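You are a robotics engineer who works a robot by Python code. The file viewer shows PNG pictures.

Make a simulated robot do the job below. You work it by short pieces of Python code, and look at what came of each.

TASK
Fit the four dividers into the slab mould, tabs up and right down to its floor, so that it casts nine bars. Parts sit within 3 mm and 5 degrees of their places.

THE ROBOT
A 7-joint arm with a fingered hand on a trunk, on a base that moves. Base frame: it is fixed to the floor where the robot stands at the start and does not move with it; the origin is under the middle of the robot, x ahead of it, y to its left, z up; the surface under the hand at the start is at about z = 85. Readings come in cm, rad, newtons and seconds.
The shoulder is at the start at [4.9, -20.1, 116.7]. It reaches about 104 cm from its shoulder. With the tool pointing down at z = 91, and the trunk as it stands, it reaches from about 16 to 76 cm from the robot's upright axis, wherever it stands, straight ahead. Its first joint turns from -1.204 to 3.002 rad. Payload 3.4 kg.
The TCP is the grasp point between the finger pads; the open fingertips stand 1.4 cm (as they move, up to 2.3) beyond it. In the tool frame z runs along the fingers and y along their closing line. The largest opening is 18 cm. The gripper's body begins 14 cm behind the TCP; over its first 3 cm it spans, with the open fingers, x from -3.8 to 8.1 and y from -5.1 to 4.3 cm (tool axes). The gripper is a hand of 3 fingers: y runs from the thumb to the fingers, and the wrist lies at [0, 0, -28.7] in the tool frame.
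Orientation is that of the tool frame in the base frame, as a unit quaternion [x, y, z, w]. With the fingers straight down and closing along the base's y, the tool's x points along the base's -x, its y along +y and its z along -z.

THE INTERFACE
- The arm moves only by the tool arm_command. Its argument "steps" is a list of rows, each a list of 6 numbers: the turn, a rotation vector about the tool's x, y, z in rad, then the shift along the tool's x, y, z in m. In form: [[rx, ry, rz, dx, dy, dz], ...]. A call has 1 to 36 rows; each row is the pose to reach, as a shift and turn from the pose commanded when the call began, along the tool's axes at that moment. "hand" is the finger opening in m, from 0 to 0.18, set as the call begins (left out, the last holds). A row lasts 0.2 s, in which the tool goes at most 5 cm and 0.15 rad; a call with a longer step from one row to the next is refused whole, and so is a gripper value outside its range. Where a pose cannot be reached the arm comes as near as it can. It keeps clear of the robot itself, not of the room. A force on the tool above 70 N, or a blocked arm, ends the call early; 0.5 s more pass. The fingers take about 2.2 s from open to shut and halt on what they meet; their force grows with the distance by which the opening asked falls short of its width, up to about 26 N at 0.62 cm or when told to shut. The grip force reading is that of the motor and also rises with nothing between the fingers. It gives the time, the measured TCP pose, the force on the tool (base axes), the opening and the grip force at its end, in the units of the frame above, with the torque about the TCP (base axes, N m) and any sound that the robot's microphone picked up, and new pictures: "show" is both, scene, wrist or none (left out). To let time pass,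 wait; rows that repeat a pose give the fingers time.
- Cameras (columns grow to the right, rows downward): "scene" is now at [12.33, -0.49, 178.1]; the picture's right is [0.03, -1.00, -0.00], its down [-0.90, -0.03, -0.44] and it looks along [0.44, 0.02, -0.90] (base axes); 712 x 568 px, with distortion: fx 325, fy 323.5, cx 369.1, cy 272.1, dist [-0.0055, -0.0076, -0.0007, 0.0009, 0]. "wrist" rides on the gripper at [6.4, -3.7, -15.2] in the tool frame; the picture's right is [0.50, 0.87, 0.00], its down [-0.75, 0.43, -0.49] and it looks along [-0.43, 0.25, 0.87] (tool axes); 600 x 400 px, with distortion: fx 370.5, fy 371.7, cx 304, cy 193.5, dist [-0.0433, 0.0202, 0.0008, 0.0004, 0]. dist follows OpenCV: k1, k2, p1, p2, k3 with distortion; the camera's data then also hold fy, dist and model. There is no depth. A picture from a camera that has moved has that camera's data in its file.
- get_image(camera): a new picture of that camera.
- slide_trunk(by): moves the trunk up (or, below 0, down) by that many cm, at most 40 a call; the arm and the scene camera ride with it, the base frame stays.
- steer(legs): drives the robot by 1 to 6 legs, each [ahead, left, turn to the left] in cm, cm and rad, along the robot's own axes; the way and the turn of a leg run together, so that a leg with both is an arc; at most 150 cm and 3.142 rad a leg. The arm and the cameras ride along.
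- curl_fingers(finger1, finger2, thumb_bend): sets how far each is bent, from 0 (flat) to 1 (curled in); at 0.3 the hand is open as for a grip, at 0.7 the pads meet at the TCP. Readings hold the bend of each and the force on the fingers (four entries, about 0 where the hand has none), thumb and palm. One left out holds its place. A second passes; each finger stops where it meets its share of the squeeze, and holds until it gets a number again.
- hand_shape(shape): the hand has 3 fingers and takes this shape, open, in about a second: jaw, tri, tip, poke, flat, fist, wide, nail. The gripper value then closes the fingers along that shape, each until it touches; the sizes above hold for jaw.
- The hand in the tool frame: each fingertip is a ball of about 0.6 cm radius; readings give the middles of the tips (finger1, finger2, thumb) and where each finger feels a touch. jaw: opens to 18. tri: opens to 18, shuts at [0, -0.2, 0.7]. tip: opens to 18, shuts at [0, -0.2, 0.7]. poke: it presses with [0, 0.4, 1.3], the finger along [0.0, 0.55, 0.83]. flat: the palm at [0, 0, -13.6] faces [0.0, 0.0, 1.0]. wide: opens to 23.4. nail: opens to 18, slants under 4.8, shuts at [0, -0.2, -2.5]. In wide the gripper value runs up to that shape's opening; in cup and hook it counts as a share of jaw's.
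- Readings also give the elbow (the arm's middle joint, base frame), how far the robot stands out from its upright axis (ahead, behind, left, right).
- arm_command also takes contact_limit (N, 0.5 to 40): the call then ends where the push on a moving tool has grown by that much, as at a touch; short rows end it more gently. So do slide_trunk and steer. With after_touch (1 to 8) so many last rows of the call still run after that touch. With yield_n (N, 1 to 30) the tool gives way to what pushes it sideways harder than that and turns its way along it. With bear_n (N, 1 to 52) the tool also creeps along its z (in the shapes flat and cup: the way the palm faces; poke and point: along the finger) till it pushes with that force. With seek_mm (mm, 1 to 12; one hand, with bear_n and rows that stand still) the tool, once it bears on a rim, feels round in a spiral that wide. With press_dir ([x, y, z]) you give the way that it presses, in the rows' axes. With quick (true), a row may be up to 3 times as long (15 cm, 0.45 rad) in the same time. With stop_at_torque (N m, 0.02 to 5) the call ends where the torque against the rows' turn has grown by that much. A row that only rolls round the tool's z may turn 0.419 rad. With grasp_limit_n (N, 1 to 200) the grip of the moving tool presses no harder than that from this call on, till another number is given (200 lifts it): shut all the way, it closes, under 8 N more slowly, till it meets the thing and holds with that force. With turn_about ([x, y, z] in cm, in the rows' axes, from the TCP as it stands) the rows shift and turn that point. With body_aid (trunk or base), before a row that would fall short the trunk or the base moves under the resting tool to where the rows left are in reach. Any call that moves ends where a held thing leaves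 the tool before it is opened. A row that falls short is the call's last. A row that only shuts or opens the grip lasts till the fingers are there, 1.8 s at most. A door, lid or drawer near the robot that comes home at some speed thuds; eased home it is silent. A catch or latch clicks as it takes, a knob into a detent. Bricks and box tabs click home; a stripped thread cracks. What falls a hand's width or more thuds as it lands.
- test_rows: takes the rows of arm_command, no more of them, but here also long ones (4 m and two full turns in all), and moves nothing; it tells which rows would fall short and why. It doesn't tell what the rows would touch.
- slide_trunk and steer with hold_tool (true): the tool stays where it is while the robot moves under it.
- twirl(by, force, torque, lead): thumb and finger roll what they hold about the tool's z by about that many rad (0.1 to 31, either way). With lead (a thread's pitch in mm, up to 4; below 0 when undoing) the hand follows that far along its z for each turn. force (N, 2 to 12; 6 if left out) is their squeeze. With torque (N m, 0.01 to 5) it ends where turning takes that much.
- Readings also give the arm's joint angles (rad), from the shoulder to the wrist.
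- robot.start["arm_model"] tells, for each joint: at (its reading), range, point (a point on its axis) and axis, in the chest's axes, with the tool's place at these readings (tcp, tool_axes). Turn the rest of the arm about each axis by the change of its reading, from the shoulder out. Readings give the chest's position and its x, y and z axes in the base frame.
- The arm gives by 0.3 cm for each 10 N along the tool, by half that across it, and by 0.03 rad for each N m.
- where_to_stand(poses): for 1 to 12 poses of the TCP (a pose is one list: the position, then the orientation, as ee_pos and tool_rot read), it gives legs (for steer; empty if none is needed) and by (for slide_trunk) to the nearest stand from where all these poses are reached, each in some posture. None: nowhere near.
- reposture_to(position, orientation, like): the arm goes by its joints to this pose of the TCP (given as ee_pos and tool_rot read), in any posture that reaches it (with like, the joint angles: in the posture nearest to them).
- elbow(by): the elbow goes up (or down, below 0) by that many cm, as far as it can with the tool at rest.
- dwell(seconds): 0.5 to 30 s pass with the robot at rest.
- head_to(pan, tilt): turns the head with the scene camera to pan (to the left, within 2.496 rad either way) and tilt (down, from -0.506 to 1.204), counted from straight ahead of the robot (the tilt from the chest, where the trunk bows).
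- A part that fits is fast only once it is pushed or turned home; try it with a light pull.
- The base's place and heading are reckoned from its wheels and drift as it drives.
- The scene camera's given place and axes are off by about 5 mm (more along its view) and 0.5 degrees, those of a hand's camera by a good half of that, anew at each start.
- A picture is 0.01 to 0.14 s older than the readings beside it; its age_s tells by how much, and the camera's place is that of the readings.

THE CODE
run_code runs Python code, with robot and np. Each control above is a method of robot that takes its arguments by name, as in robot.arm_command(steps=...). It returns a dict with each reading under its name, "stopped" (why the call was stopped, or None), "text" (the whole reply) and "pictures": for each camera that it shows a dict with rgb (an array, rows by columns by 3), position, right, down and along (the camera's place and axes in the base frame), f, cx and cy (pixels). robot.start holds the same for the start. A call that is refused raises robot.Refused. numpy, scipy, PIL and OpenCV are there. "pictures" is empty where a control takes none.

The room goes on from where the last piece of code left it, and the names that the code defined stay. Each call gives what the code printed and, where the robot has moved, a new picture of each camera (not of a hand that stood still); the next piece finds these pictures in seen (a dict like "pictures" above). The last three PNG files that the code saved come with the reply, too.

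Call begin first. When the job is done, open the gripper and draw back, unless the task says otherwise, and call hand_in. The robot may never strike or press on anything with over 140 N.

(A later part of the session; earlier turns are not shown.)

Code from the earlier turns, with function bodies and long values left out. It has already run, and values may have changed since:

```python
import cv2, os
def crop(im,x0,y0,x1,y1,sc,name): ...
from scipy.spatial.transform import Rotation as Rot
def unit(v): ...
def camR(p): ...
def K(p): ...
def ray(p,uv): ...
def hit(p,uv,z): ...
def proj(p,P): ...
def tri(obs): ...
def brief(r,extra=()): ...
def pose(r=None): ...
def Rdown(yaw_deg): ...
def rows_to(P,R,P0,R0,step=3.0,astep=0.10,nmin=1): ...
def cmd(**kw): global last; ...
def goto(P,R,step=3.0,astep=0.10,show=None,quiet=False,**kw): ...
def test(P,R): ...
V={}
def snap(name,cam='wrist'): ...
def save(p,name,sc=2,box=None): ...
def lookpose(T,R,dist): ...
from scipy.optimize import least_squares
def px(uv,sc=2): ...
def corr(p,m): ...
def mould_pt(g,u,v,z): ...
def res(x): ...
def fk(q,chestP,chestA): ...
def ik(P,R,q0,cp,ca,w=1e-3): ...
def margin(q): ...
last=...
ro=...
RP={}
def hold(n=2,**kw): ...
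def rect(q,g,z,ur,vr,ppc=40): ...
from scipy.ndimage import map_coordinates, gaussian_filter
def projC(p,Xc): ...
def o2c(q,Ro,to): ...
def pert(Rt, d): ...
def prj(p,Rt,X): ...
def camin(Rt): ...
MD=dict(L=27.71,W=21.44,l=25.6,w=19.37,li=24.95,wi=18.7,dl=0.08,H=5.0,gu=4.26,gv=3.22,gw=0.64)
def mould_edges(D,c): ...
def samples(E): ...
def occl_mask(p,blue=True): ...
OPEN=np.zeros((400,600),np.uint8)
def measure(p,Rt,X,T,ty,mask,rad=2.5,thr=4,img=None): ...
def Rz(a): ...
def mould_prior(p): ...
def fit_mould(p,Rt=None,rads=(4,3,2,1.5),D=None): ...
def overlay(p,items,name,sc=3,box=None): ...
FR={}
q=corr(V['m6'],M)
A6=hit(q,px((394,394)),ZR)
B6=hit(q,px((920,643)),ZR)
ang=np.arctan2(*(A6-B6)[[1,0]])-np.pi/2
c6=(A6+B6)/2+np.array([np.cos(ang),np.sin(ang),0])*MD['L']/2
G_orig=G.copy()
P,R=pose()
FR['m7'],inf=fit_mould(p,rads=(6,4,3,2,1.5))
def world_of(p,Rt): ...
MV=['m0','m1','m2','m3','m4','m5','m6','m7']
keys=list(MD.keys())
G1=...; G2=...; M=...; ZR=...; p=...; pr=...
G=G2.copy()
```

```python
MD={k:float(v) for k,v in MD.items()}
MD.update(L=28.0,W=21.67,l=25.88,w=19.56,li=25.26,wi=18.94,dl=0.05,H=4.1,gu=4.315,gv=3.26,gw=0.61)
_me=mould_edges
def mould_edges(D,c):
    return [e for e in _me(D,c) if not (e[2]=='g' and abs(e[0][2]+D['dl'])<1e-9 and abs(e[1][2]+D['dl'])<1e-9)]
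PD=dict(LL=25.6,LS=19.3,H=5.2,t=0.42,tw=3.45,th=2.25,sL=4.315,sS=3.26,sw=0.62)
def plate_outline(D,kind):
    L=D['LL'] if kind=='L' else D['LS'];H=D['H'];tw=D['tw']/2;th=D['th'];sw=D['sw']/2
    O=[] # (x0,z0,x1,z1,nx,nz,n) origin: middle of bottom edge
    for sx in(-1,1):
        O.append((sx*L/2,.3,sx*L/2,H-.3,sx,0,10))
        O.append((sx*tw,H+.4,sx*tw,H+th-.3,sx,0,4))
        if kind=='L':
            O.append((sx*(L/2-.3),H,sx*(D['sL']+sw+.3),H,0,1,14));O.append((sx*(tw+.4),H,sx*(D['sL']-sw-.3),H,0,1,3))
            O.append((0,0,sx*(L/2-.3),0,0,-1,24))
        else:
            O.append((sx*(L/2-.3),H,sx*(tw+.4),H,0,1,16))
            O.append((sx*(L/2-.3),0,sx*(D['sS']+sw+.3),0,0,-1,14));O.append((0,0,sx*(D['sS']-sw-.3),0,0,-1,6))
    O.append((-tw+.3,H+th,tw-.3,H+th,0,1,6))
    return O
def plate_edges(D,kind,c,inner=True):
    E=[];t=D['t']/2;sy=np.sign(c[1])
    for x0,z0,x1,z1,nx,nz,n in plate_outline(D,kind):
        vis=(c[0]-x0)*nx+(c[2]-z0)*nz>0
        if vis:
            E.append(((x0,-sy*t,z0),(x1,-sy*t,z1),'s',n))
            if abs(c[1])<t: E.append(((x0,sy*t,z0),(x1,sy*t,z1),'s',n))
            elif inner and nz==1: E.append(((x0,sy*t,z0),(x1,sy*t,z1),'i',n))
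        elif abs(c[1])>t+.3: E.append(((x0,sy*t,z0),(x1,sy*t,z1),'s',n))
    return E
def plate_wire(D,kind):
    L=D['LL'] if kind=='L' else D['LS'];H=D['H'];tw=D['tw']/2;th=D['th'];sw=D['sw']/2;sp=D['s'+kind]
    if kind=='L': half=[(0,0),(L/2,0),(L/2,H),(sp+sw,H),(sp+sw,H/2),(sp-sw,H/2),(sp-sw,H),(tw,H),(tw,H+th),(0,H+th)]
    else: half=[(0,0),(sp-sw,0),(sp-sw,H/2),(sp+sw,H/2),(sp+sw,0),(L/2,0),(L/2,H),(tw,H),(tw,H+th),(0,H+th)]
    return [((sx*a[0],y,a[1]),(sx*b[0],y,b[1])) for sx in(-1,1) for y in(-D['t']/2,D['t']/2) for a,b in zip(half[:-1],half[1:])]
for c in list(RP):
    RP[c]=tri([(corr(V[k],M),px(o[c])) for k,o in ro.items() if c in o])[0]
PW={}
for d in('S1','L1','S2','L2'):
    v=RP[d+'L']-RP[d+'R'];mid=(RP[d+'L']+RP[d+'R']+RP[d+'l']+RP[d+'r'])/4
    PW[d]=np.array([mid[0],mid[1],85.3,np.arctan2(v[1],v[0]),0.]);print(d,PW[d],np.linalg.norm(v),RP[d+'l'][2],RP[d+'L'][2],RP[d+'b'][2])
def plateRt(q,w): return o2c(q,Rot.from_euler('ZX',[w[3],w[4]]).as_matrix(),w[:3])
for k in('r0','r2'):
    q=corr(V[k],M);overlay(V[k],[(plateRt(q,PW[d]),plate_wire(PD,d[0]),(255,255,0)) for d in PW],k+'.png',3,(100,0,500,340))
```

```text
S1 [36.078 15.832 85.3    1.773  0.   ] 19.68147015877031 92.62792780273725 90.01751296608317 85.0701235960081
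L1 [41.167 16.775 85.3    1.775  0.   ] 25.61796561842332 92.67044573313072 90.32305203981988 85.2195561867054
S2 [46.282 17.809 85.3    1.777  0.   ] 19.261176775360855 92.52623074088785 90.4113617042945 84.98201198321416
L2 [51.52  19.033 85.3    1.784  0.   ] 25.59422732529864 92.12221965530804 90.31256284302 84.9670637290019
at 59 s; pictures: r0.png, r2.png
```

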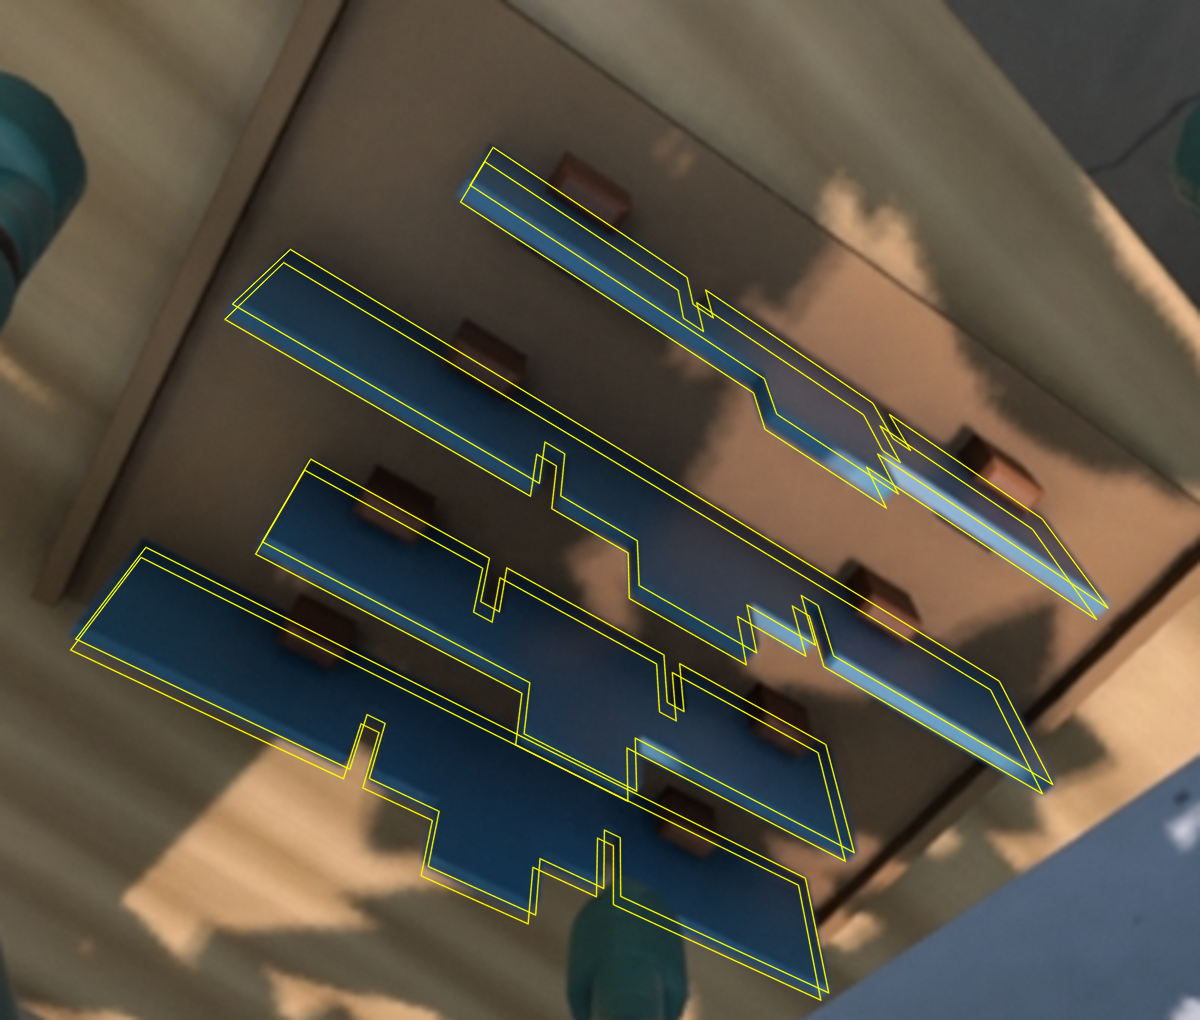

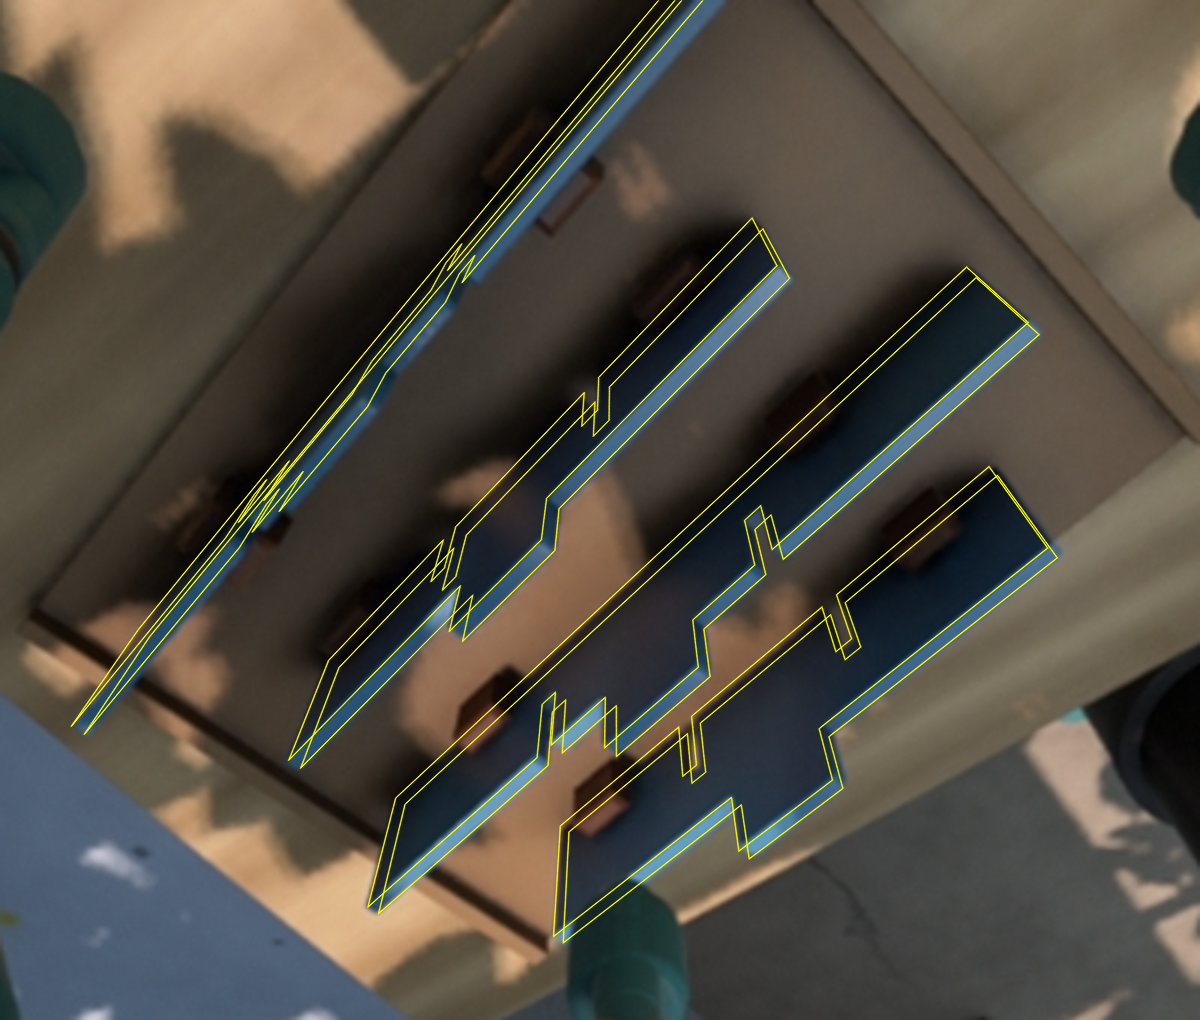

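```python
NEAR=np.zeros((400,600),np.uint8)
cv2.fillPoly(NEAR,[np.array([(212,105),(288,102),(288,150),(228,170),(140,195),(155,400),(15,400),(66,135)]),np.array([(332,100),(430,105),(545,135),(590,400),(478,400),(478,190),(400,158),(332,160)]),np.array([(282,180),(336,180),(336,400),(282,400)])],1)
V['h0.03']['fmask']=NEAR
for k in('r0','r1','r2'):V[k]['fmask']=OPEN
RV=['r0','r1','r2','h0.03'];PN=['S1','L1','S2','L2']
for d in PN: PW[d][3]=1.775
PW['L2'][:2]=[51.38,18.83]
dv={k:np.zeros(6) for k in RV};pk=['LL','LS','H','t','tw','th']
def inside_other(k,q,d,X):
    # is the sample hidden by / overlapping another plate
    Rt=plateRt(q,PW[d]);uv=prj(q,Rt,X);bad=np.zeros(len(X),bool)
    for e in PN:
        if e==d: continue
        m=np.zeros((400,600),np.uint8);L=PD['L'+e[0]]/2;R2=plateRt(q,PW[e])
        for bx in([(sx*L,y,z) for sx in(-1,1) for y in(-.3,.3) for z in(0,5.3)],[(sx*1.8,y,z) for sx in(-1,1) for y in(-.3,.3) for z in(5,7.6)]):
            h=cv2.convexHull(np.clip(prj(q,R2,np.array(bx)),-2000,2000).astype(np.int32));cv2.fillConvexPoly(m,h,1)
        m=cv2.dilate(m,np.ones((5,5),np.uint8));i=np.clip(np.round(uv).astype(int),0,[599,399]);bad|=m[i[:,1],i[:,0]]>0
    return bad
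for rad in(3,2,1.5,1.5):
    dat=[]
    for k in RV:
        q=corr(corr(V[k],M),dv[k]);mask=V[k]['fmask']>0
        for d in PN:
            Rt=plateRt(q,PW[d]);c=camin(Rt);X,T,ty=samples(plate_edges(PD,d[0],c))
            Jd=[]
            for kk in pk:
                D2=dict(PD);D2[kk]+=1e-5;Jd.append((samples(plate_edges(D2,d[0],c))[0]-X)/1e-5)
            Jd=np.array(Jd)
            uv,n,o,w=measure(q,Rt,X,T,ty,mask,min(rad,2));m=(w>0)&~inside_other(k,q,d,X)&~((X[:,2]<.1))
            dat.append((k,d,X[m],Jd[:,m],uv[m]+n[m]*o[m,None],n[m],w[m]))
    def unpack(x):
        W_={d:np.r_[x[7+3*i:9+3*i],x[6],x[9+3*i],x[19+i]] for i,d in enumerate(PN)}
        return x[:6],W_,{k:x[23+6*i:29+6*i] for i,k in enumerate(RV)}
    def f(x):
        dd,W_,dv_=unpack(x);Q={k:corr(corr(V[k],M),dv_[k]) for k in RV};r=[]
        for k,d,X,Jd,tgt,n,w in dat:
            if len(X): r.append(w*((prj(Q[k],plateRt(Q[k],W_[d]),X+np.tensordot(dd,Jd,1))-tgt)*n).sum(1))
        return np.r_[np.concatenate(r),np.concatenate([dv_[k]/[.002,.002,.002,.07,.07,.07]*.3 for k in RV]),x[19:23]/0.02*.3,(x[6]-85.3)/.2*.3]
    x0=np.r_[np.zeros(6),PW['S1'][2],np.concatenate([PW[d][[0,1,3]] for d in PN]),[PW[d][4] for d in PN],np.concatenate([dv[k] for k in RV])]
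    o_=least_squares(f,x0,loss='soft_l1',f_scale=0.3);dd,PW,dv=unpack(o_.x)
    for i,kk in enumerate(pk):PD[kk]=float(PD[kk]+dd[i])
    print({k:round(v,3) for k,v in PD.items()},np.median(np.abs(o_.fun))*1.48,len(o_.fun))
for d in PN:print(d,PW[d],np.degrees(PW[d][3:]),'top',PW[d][2]+PD['H'])
print(dv)
k='r2';q=corr(corr(V[k],M),dv[k]);overlay(V[k],[(plateRt(q,PW[d]),plate_wire(PD,d[0]),(255,255,0)) for d in PW],k+'.png',3,(100,0,500,340))
```

```text
{'LL': 25.749, 'LS': 19.391, 'H': 5.151, 't': 0.495, 'tw': 3.507, 'th': 2.201, 'sL': 4.315, 'sS': 3.26, 'sw': 0.62} 0.17007490827060892 1292
{'LL': 25.757, 'LS': 19.403, 'H': 5.15, 't': 0.498, 'tw': 3.508, 'th': 2.201, 'sL': 4.315, 'sS': 3.26, 'sw': 0.62} 0.16456991167453308 1383
{'LL': 25.745, 'LS': 19.399, 'H': 5.161, 't': 0.498, 'tw': 3.507, 'th': 2.2, 'sL': 4.315, 'sS': 3.26, 'sw': 0.62} 0.15253303882539757 1393
{'LL': 25.743, 'LS': 19.396, 'H': 5.162, 't': 0.498, 'tw': 3.505, 'th': 2.2, 'sL': 4.315, 'sS': 3.26, 'sw': 0.62} 0.1509160515240058 1380
S1 [36.118 15.788 85.3    1.774 -0.005] [101.653  -0.28 ] top 90.46279416847199
L1 [41.219 16.835 85.3    1.774 -0.006] [101.649  -0.318] top 90.46279416847199
S2 [46.306 17.9   85.3    1.774 -0.004] [101.651  -0.202] top 90.46279416847199
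L2 [51.41  18.955 85.3    1.773 -0.004] [101.603  -0.252] top 90.46279416847199
{'r0': array([-0.003,  0.   , -0.002, -0.036,  0.011, -0.003]), 'r1': array([-0.001,  0.   , -0.   ,  0.081, -0.005,  0.063]), 'r2': array([-0.001, -0.003, -0.   ,  0.039, -0.033, -0.065]), 'h0.03': array([-0.001, -0.001, -0.   , -0.046,  0.044,  0.011])}
at 59 s; pictures: r2.png
```

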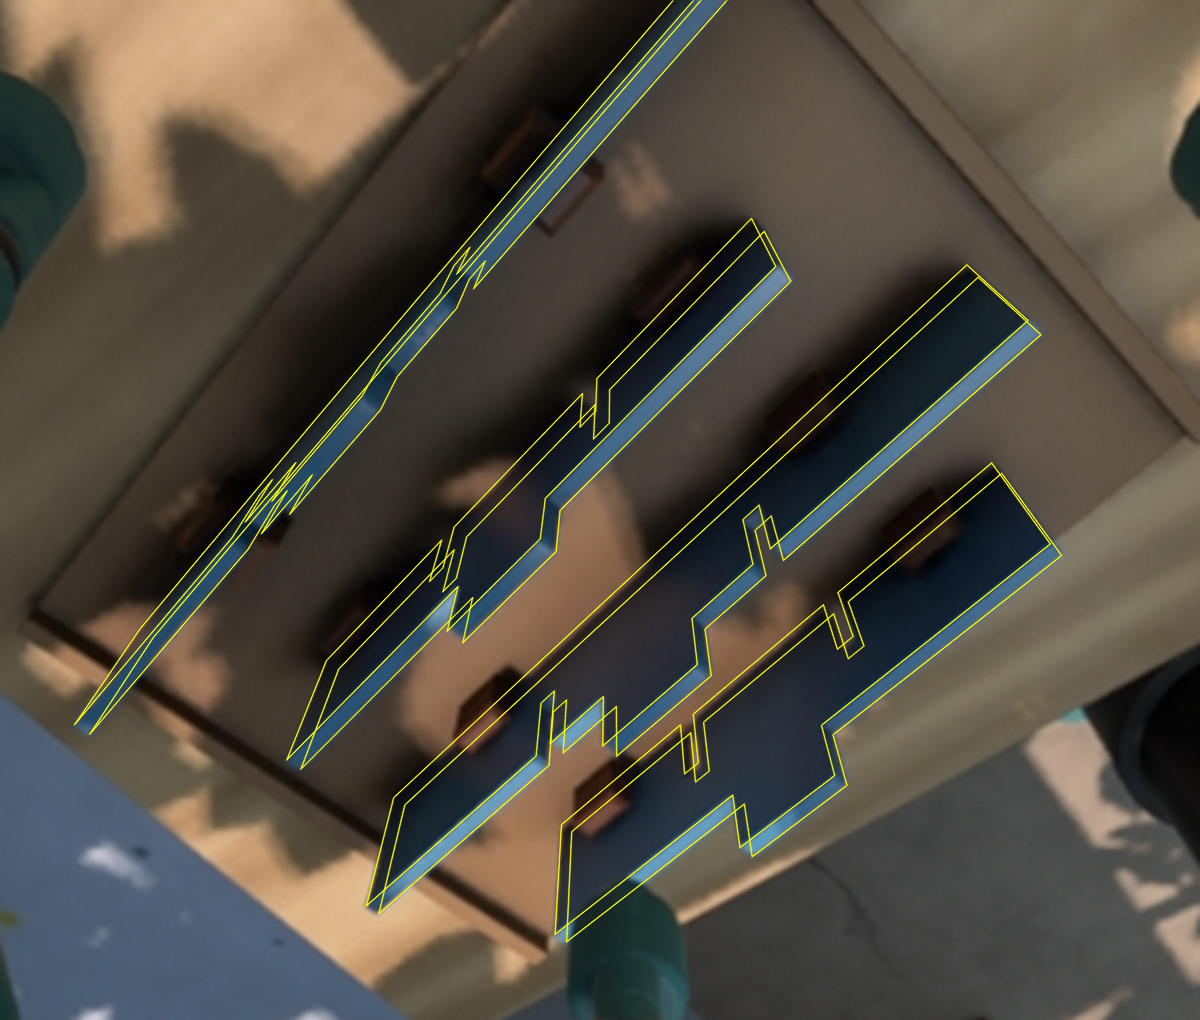

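```python
ks=[k for k in V if 'ee' in V[k] and V[k]['rgb'].shape[1]==600]
cps=np.array([V[k]['ee'][1].inv().apply(V[k]['position']-V[k]['ee'][0]) for k in ks]);print(cps.mean(0),cps.std(0))
Rm=Rot.concatenate([V[k]['ee'][1].inv()*Rot.from_matrix(camR(V[k])) for k in ks]);RCT=Rm.mean().as_matrix();print(RCT.T,np.degrees((Rm*Rm.mean().inv()).as_rotvec()).std(0))
CPn=cps.mean(0)
qt=dict(V['m0']);qt['position']=CPn;qt['right'],qt['down'],qt['along']=RCT.T
qt=corr(qt,M);TC=o2c(qt,np.eye(3),[0,0,0]) # tool in camera
print(qt['position'])
def circ(c,r,cam):
    d=unit(np.array(c)-cam);a=unit(np.cross(d,[0,0,1]));b=np.cross(d,a);th=np.linspace(0,2*np.pi,25)
    P=[np.array(c)+r*(np.cos(t)*a+np.sin(t)*b) for t in th];return list(zip(P[:-1],P[1:]))
for k,r_ in(('h0.004',0.79),('h0.03',2.07)):
    E=sum([circ((r_*np.cos(a),r_*np.sin(a),0.73),0.6,qt['position']) for a in np.radians([30,150,270])],[])
    overlay(V[k],[(TC,E,(255,255,0))],k+'.png',8,(240,95,380,230))
```

```text
[  6.358  -3.688 -15.302] [0.076 0.058 0.06 ]
[[ 0.5    0.866  0.   ]
 [-0.754  0.435 -0.493]
 [-0.427  0.246  0.87 ]] [0.076 0.133 0.063]
[  6.29   -3.882 -15.299]
at 59 s; pictures: h0.004.png, h0.03.png
```

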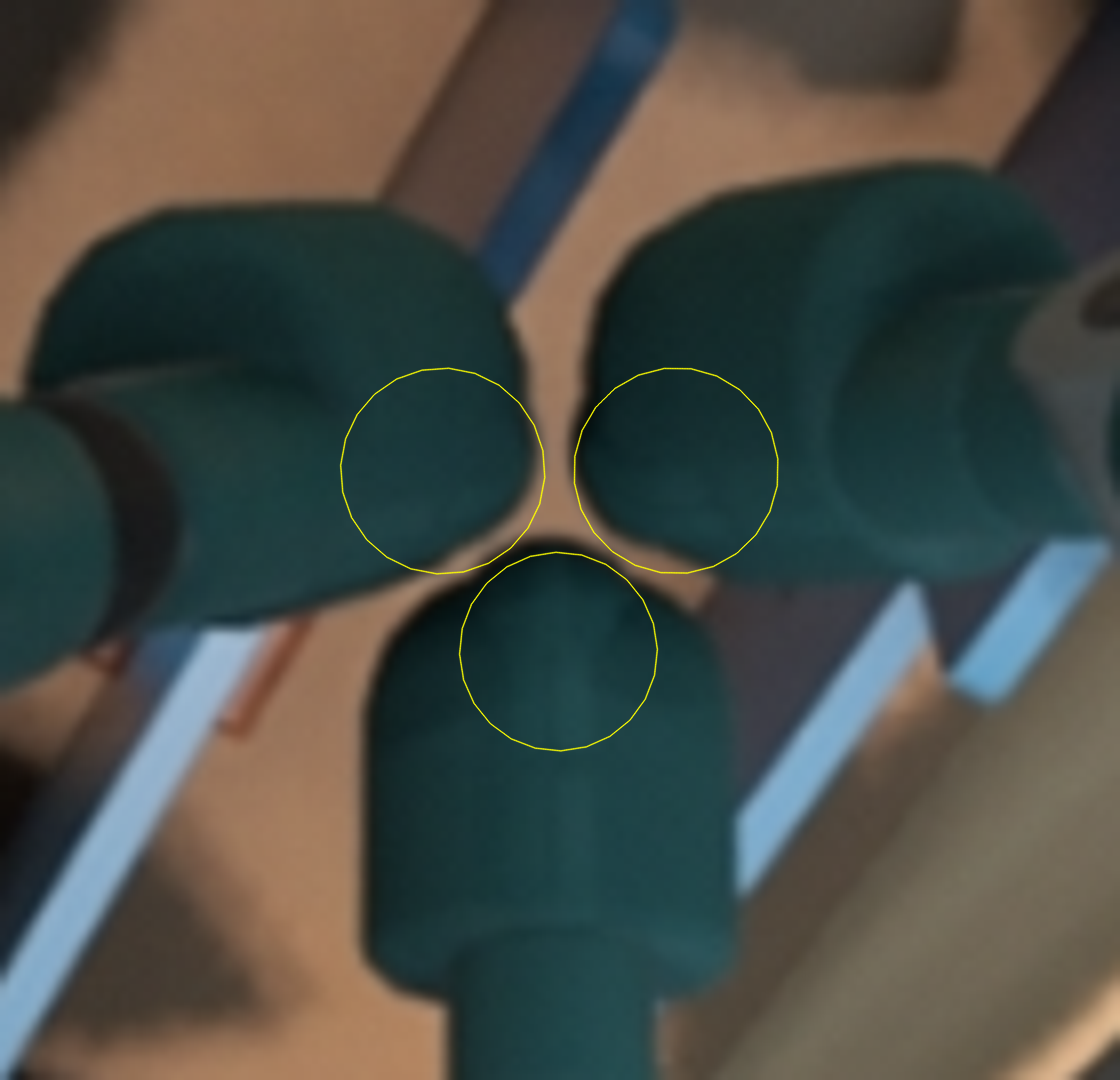

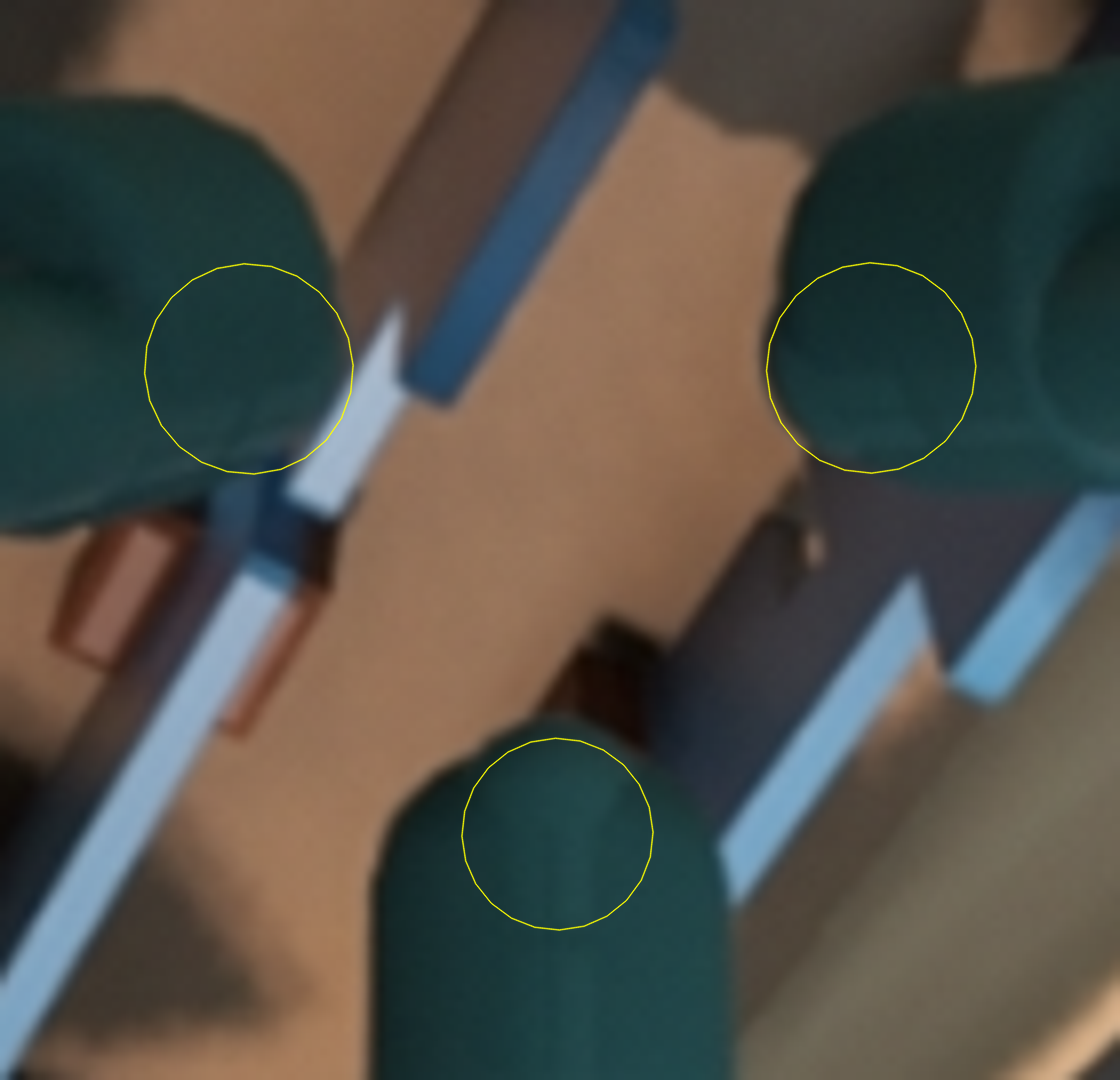

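```python
TC=(TC[0],TC[1]+np.array([-0.04,-0.07,0]))
def H4(Rt): T=np.eye(4);T[:3,:3]=Rt[0];T[:3,3]=Rt[1];return T
def RT(T): return T[:3,:3].copy(),T[:3,3].copy()
inv=np.linalg.inv
def mk(t=(0,0,0),e=(0,0,0)): return H4((Rot.from_euler('xyz',e,degrees=True).as_matrix(),np.array(t,float)))
def desc(T): return np.r_[T[:3,3],np.degrees(Rot.from_matrix(T[:3,:3]).as_rotvec())]
FLIP=mk(e=(0,180,0))
def teal(p):
    im=gaussian_filter(p['rgb'].astype(float),(1,1,0));r,g,b=im[...,0],im[...,1],im[...,2]
    m=((g>1.25*r+3)&(b<1.17*g+1)).astype(np.uint8);m=cv2.morphologyEx(m,cv2.MORPH_OPEN,np.ones((7,7),np.uint8))
    return cv2.dilate(m,np.ones((9,9),np.uint8))
def fit_plate(p,kind,Rt0,rads=(4,3,2,1.5),sig=(0.03,0.03,0.03,.4,.4,.4),zmin=-1,mask=None,extra=None):
    Rt=Rt0;mask=(p['fmask']>0) if mask is None else mask
    for rad in rads:
        X,T,ty=samples([e[:3]+(e[3]*2,) for e in plate_edges(PD,kind,camin(Rt),inner=rad<2.5)])
        uv,n,o,w=measure(p,Rt,X,T,ty,mask,rad);k=(w>0)&(X[:,2]>zmin)
        if extra: k&=extra(X)
        tgt=uv[k]+n[k]*o[k,None]
        def f(d):
            R2=pert(Rt,d);dd=inv(H4(Rt0))@H4(R2)
            return np.r_[w[k]*((prj(p,R2,X[k])-tgt)*n[k]).sum(1),np.r_[Rot.from_matrix(dd[:3,:3]).as_rotvec(),dd[:3,:3]@[0,0,6.3]+dd[:3,3]-[0,0,6.3]]/sig*0.3]
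        o_=least_squares(f,np.zeros(6),loss='soft_l1',f_scale=0.3);Rt=pert(Rt,o_.x)
    cov=inv(o_.jac.T@o_.jac)*0.3**2
    return Rt,dict(n=int(k.sum()),rms=round(float(np.median(np.abs(o_.fun[:-6]))*1.48),2),sd=np.sqrt(np.diag(cov))*[57.3,57.3,57.3,1,1,1])
def relmove(T,step=2.0,astep=0.08,nmin=1,tail=1,quiet=False,**kw):
    d=T[:3,3];rv=Rot.from_matrix(T[:3,:3]).as_rotvec()
    n=int(max(nmin,np.ceil(np.linalg.norm(d)/step),np.ceil(np.linalg.norm(rv)/astep)))
    rows=[[float(x) for x in np.r_[rv*i/n,d*i/n/100]] for i in range(1,n+1)];rows+=rows[-1:]*tail
    r=cmd(steps=rows,**kw)
    if not quiet: brief(r)
    return r
GRIP=mk((0,-0.28,7.0))@FLIP   # plate in tool
def rack_look(d,name):
    p=snap(name);p['fmask']=NEAR|teal(p)
    Rt,inf=fit_plate(p,d[0],plateRt(corr(p,M),PW[d]),rads=(3,2,1.5),sig=(.004,.003,.004,.15,.15,.15),zmin=0.1)
    Tp=inv(H4(TC))@H4(Rt);mv=Tp@inv(GRIP);print(inf,'\nmove to grip',desc(mv))
    overlay(p,[(Rt,plate_wire(PD,d[0]),(255,255,0))],name+'.png',3,(130,0,480,340))
    return mv
def grip_pose(d):
    w=PW[d];T=H4((Rz(w[3]),w[:3]))@inv(GRIP);return T[:3,3],Rot.from_matrix(T[:3,:3])
P,R=grip_pose('L1');print(P)
goto([44,-10,101.5],Rdown(120),hand=0.032)
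goto(P+[0,0,7],R)
goto(P+[0,0,2.6],R,step=1.5);last=robot.dwell(seconds=0.5);brief(last)
mv=rack_look('L1','g1')
```

```text
[40.945 16.779 92.3  ]
stopped=None | time=61.8 | ee_pos=[44.09, -10.2, 101.25] | tool_rot=[0.866, -0.5, 0.0, 0.002] | contact_force=[0.5, 0.5, -0.1] | wrist_torque=[-0.01, 0.0, -0.02] | finger_gap=3.48 | gripper_force=8.2
stopped=None | time=64.5 | ee_pos=[41.01, 16.95, 99.36] | tool_rot=[0.776, -0.631, 0.002, 0.001] | contact_force=[0.4, 0.0, 0.3] | wrist_torque=[0.01, 0.0, 0.03] | finger_gap=3.12 | gripper_force=0.0
stopped=None | time=65.7 | ee_pos=[41.07, 16.65, 94.98] | tool_rot=[0.773, -0.634, 0.001, 0.001] | contact_force=[0.5, 0.1, -0.3] | wrist_torque=[-0.03, 0.0, -0.01] | finger_gap=3.12 | gripper_force=0.1
stopped=None | time=66.2 | ee_pos=[41.05, 16.65, 94.96] | tool_rot=[0.773, -0.634, 0.001, 0.001] | contact_force=[-0.2, 0.1, -0.2] | wrist_torque=[-0.02, 0.02, 0.01] | finger_gap=3.12 | gripper_force=0.1
{'n': 153, 'rms': 0.27, 'sd': array([0.127, 0.158, 0.035, 0.032, 0.015, 0.064])} 
move to grip [-0.185  0.262  2.814  0.261 -0.18  -0.306]
at 66 s; pictures: scene, wrist, g1.png
```

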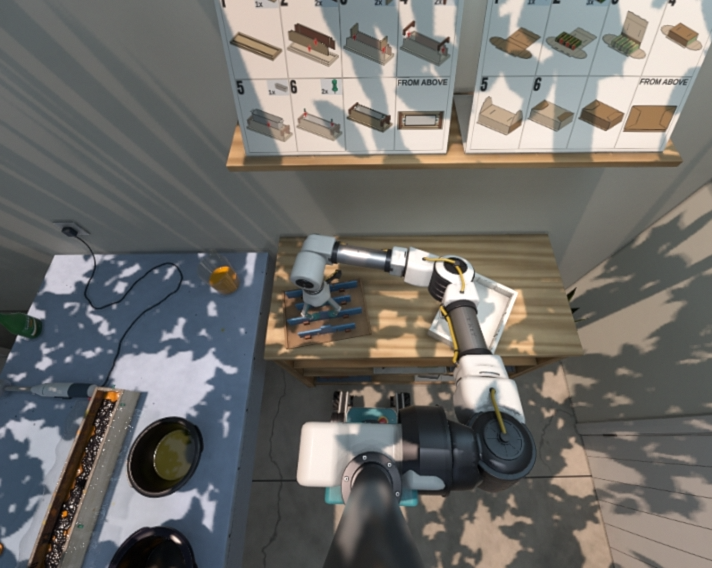

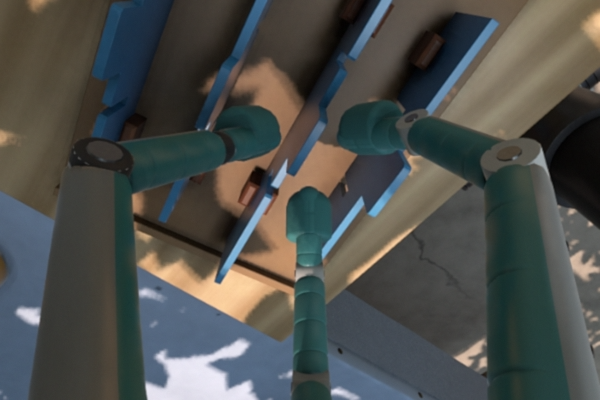

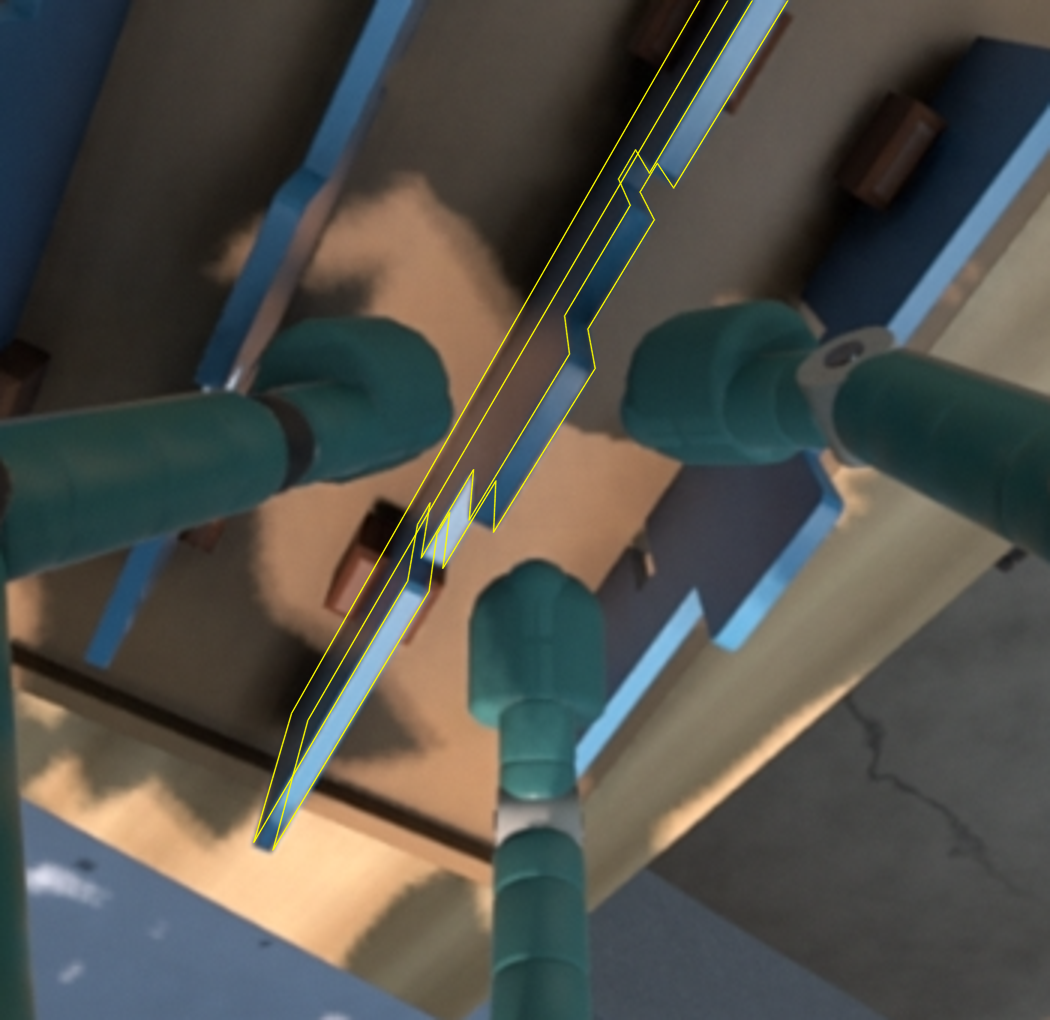

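```python
d=desc(mv)
relmove(mk((d[0],d[1],2.7),(0,0,d[5])),step=0.7,contact_limit=5);last=robot.dwell(seconds=0.5);brief(last)
mv=rack_look('L1','g2')
```

```text
stopped=None | time=67.8 | ee_pos=[40.75, 16.68, 92.12] | tool_rot=[0.776, -0.631, -0.002, 0.001] | contact_force=[0.2, 0.1, 0.0] | wrist_torque=[0.04, 0.0, 0.01] | finger_gap=3.12 | gripper_force=0.1
stopped=None | time=68.3 | ee_pos=[40.73, 16.69, 92.11] | tool_rot=[0.776, -0.631, -0.001, 0.0] | contact_force=[-0.5, -0.7, -0.4] | wrist_torque=[-0.05, -0.01, -0.04] | finger_gap=3.12 | gripper_force=0.0
{'n': 143, 'rms': 0.28, 'sd': array([0.136, 0.146, 0.034, 0.03 , 0.015, 0.055])} 
move to grip [-0.014 -0.012 -0.076  0.403 -0.081  0.218]
at 68 s; pictures: scene, wrist, g2.png
```

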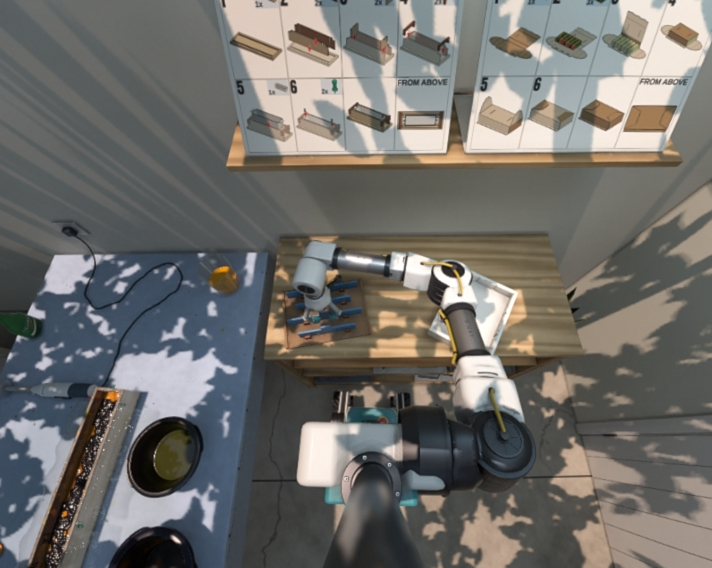

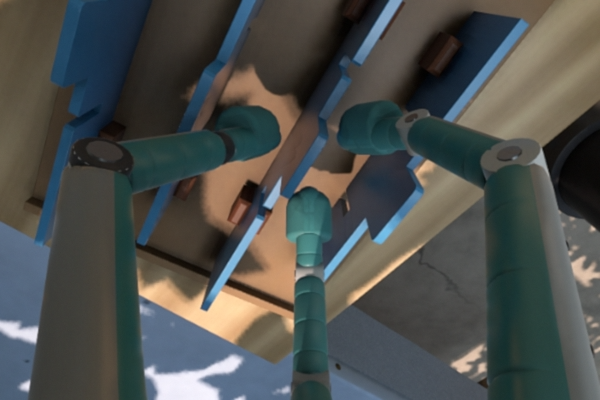

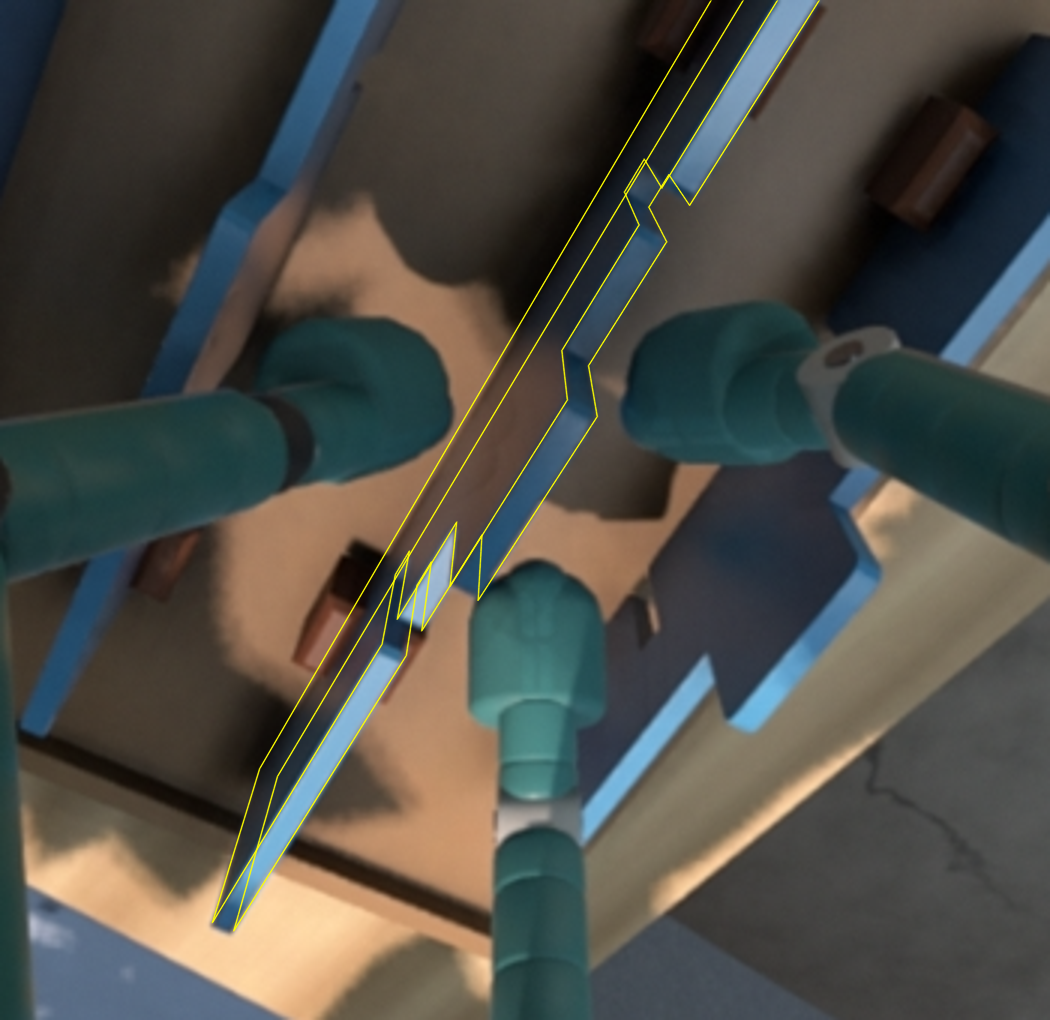

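```python
FX=['fingertips','finger forces']
r=hold(2,hand=0.012);brief(r,FX)
r=hold(6,hand=0.0);brief(r,FX);print(r['text'])
p=snap('g3');p['fmask']=teal(p)
save(p,'a.png',4,(180,40,420,330))
```

```text
stopped=None | time=69.9 | ee_pos=[40.74, 16.68, 92.09] | tool_rot=[0.776, -0.631, -0.001, 0.0] | contact_force=[-0.1, -0.2, -0.3] | wrist_torque=[0.04, 0.03, 0.0] | finger_gap=0.9 | gripper_force=2.2 | fingertips=[[0.53, 0.53, 0.69], [-0.57, 0.34, 0.55], [-0.08, -0.98, 0.73]] | finger forces=[1.8, 2.1, 0.0, 0.0, 3.1, 0.0]
stopped=None | time=71.5 | ee_pos=[40.73, 16.68, 92.09] | tool_rot=[0.776, -0.631, -0.002, 0.001] | contact_force=[0.6, -0.7, -0.9] | wrist_torque=[-0.01, -0.01, -0.05] | finger_gap=0.89 | gripper_force=25.9 | fingertips=[[0.45, 0.36, 0.48], [-0.33, 0.32, 0.52], [-0.02, -0.81, 0.51]] | finger forces=[23.1, 24.5, 0.0, 0.0, 27.6, 0.1]
time: 71.5
ee_pos: [40.73, 16.68, 92.09]
tool_rot: [0.776, -0.631, -0.002, 0.001]
contact_force: [0.6, -0.7, -0.9]
mean force: [0.18, -0.01, 0.02]
wrist_torque: [-0.01, -0.01, -0.05]
finger_gap: 0.89
gripper_force: 25.9
shape: jaw
bend: [0.71, 0.71, 0.68]
finger forces: [23.1, 24.5, 0.0, 0.0, 27.6, 0.1]
fingertips: [[0.45, 0.36, 0.48], [-0.33, 0.32, 0.52], [-0.02, -0.81, 0.51]]
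touch: [[0.2, 0.24, 0.53], [-0.27, 0.26, 0.62], [0.0, -0.64, 0.49]]
joint angles: [1.229, 0.045, -1.541, 1.461, -1.918, 1.546, 1.208]
elbow: [38.54, -18.8, 122.97]
joints allow a turn about the tool's z of: [2.094, -4.189]
trunk travel left (down, up): [-46.6, 7.7]
robot x, y, heading: [0.25, -0.09, -0.002]
stands out: [51.6, 25.6, 23.9, 26.9]
chest position: [0.59, -0.1, 135.95]
chest axes: [[1.0, 0.0, -0.0062], [0.0, 1.0, 0.0014], [0.0062, -0.0014, 1.0]]
head pan, tilt: [0.035, 1.108]
at 72 s; pictures: scene, wrist, a.png
```

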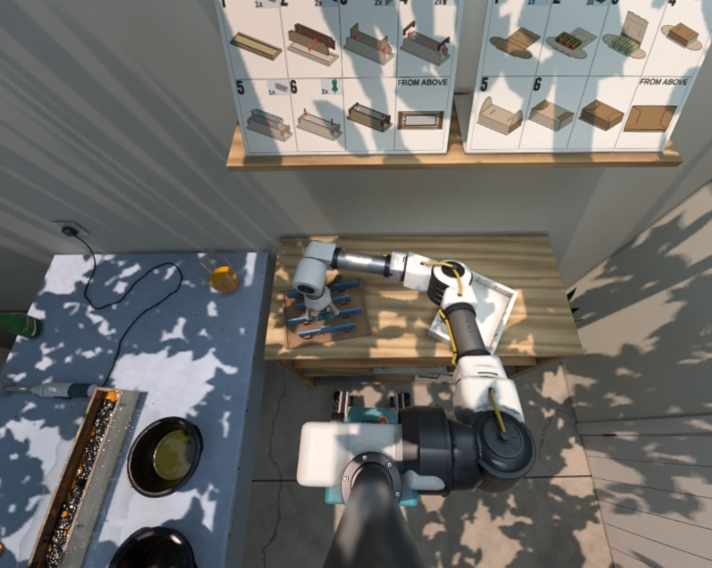

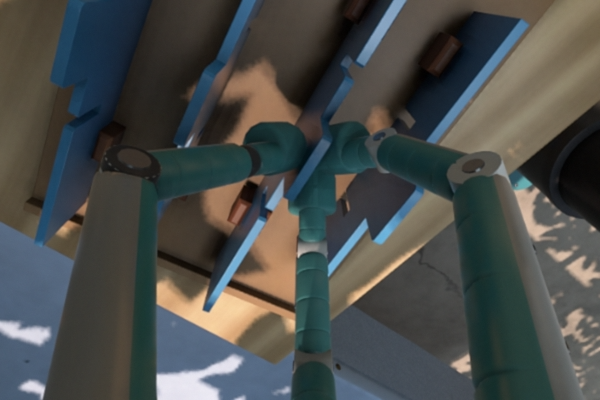

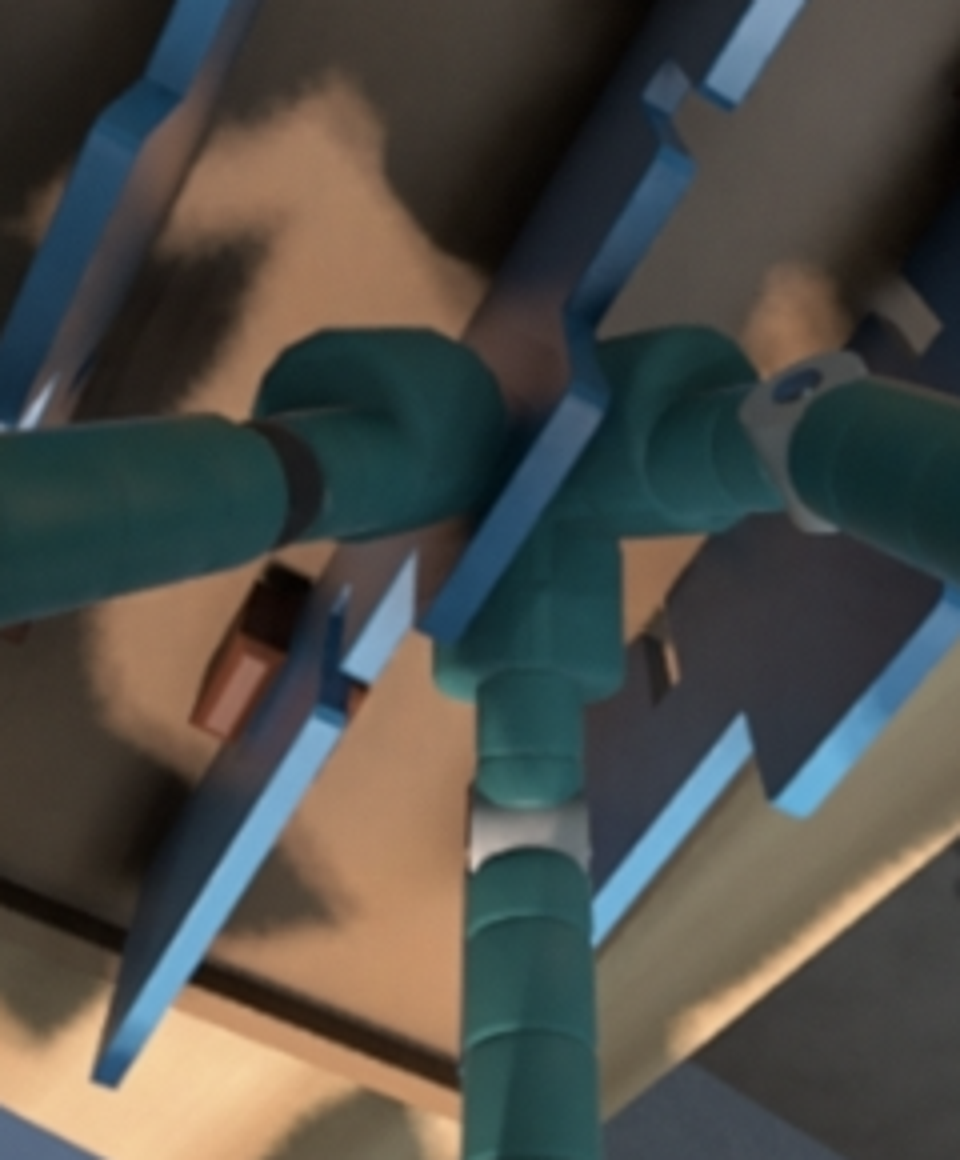

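```python
relmove(mk((0,0,-2.0)),step=0.4,contact_limit=8)
r=relmove(mk((0,0,-5.5)),step=1.0);last=robot.dwell(seconds=1.0);brief(last,FX+['mean force'])
HOLDM=np.zeros((400,600),np.uint8)
cv2.fillPoly(HOLDM,[np.array([(240,118),(300,118),(310,150),(300,176),(160,208),(160,400),(45,400),(92,165),(105,140),(240,138)]),np.array([(331,118),(400,122),(505,150),(555,400),(458,400),(450,195),(365,175),(336,200),(336,400),(290,400),(290,205),(328,152)])],1)
def held_look(name,kind,Rt0,save_=True,**kw):
    p=snap(name);p['fmask']=HOLDM
    Rt,inf=fit_plate(p,kind,Rt0,**kw)
    Tp=inv(H4(TC))@H4(Rt);print(inf,'\nplate vs nominal grip',desc(Tp@inv(GRIP)))
    if save_: overlay(p,[(Rt,plate_wire(PD,kind),(255,255,0))],name+'.png',3,(130,0,480,340))
    return Rt
HP=held_look('g4','L',RT(H4(TC)@GRIP),rads=(6,4,3,2,1.5))
```

```text
stopped=None | time=73.0 | ee_pos=[40.84, 16.83, 94.33] | tool_rot=[0.776, -0.631, -0.001, 0.0] | contact_force=[-0.5, -0.1, -0.5] | wrist_torque=[0.05, 0.02, 0.0] | finger_gap=0.9 | gripper_force=25.6
stopped=None | time=75.0 | ee_pos=[40.59, 16.72, 99.74] | tool_rot=[0.776, -0.631, -0.001, 0.0] | contact_force=[-0.1, -0.4, 0.0] | wrist_torque=[-0.02, 0.03, -0.02] | finger_gap=0.93 | gripper_force=26.4
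stopped=None | time=76.0 | ee_pos=[40.6, 16.72, 99.72] | tool_rot=[0.776, -0.631, -0.002, 0.001] | contact_force=[0.2, -0.4, 0.2] | wrist_torque=[-0.01, 0.0, -0.04] | finger_gap=0.95 | gripper_force=26.2 | fingertips=[[0.32, 0.19, 0.51], [-0.4, 0.21, 0.46], [-0.04, -0.93, 0.62]] | finger forces=[22.4, 24.6, 0.1, 0.1, 30.5, 0.0] | mean force=[-0.12, -0.01, -0.7]
{'n': 198, 'rms': 0.22, 'sd': array([0.082, 0.222, 0.048, 0.056, 0.016, 0.092])} 
plate vs nominal grip [-0.055  0.021 -0.142  1.606 -0.517  0.706]
at 76 s; pictures: scene, wrist, g4.png
```

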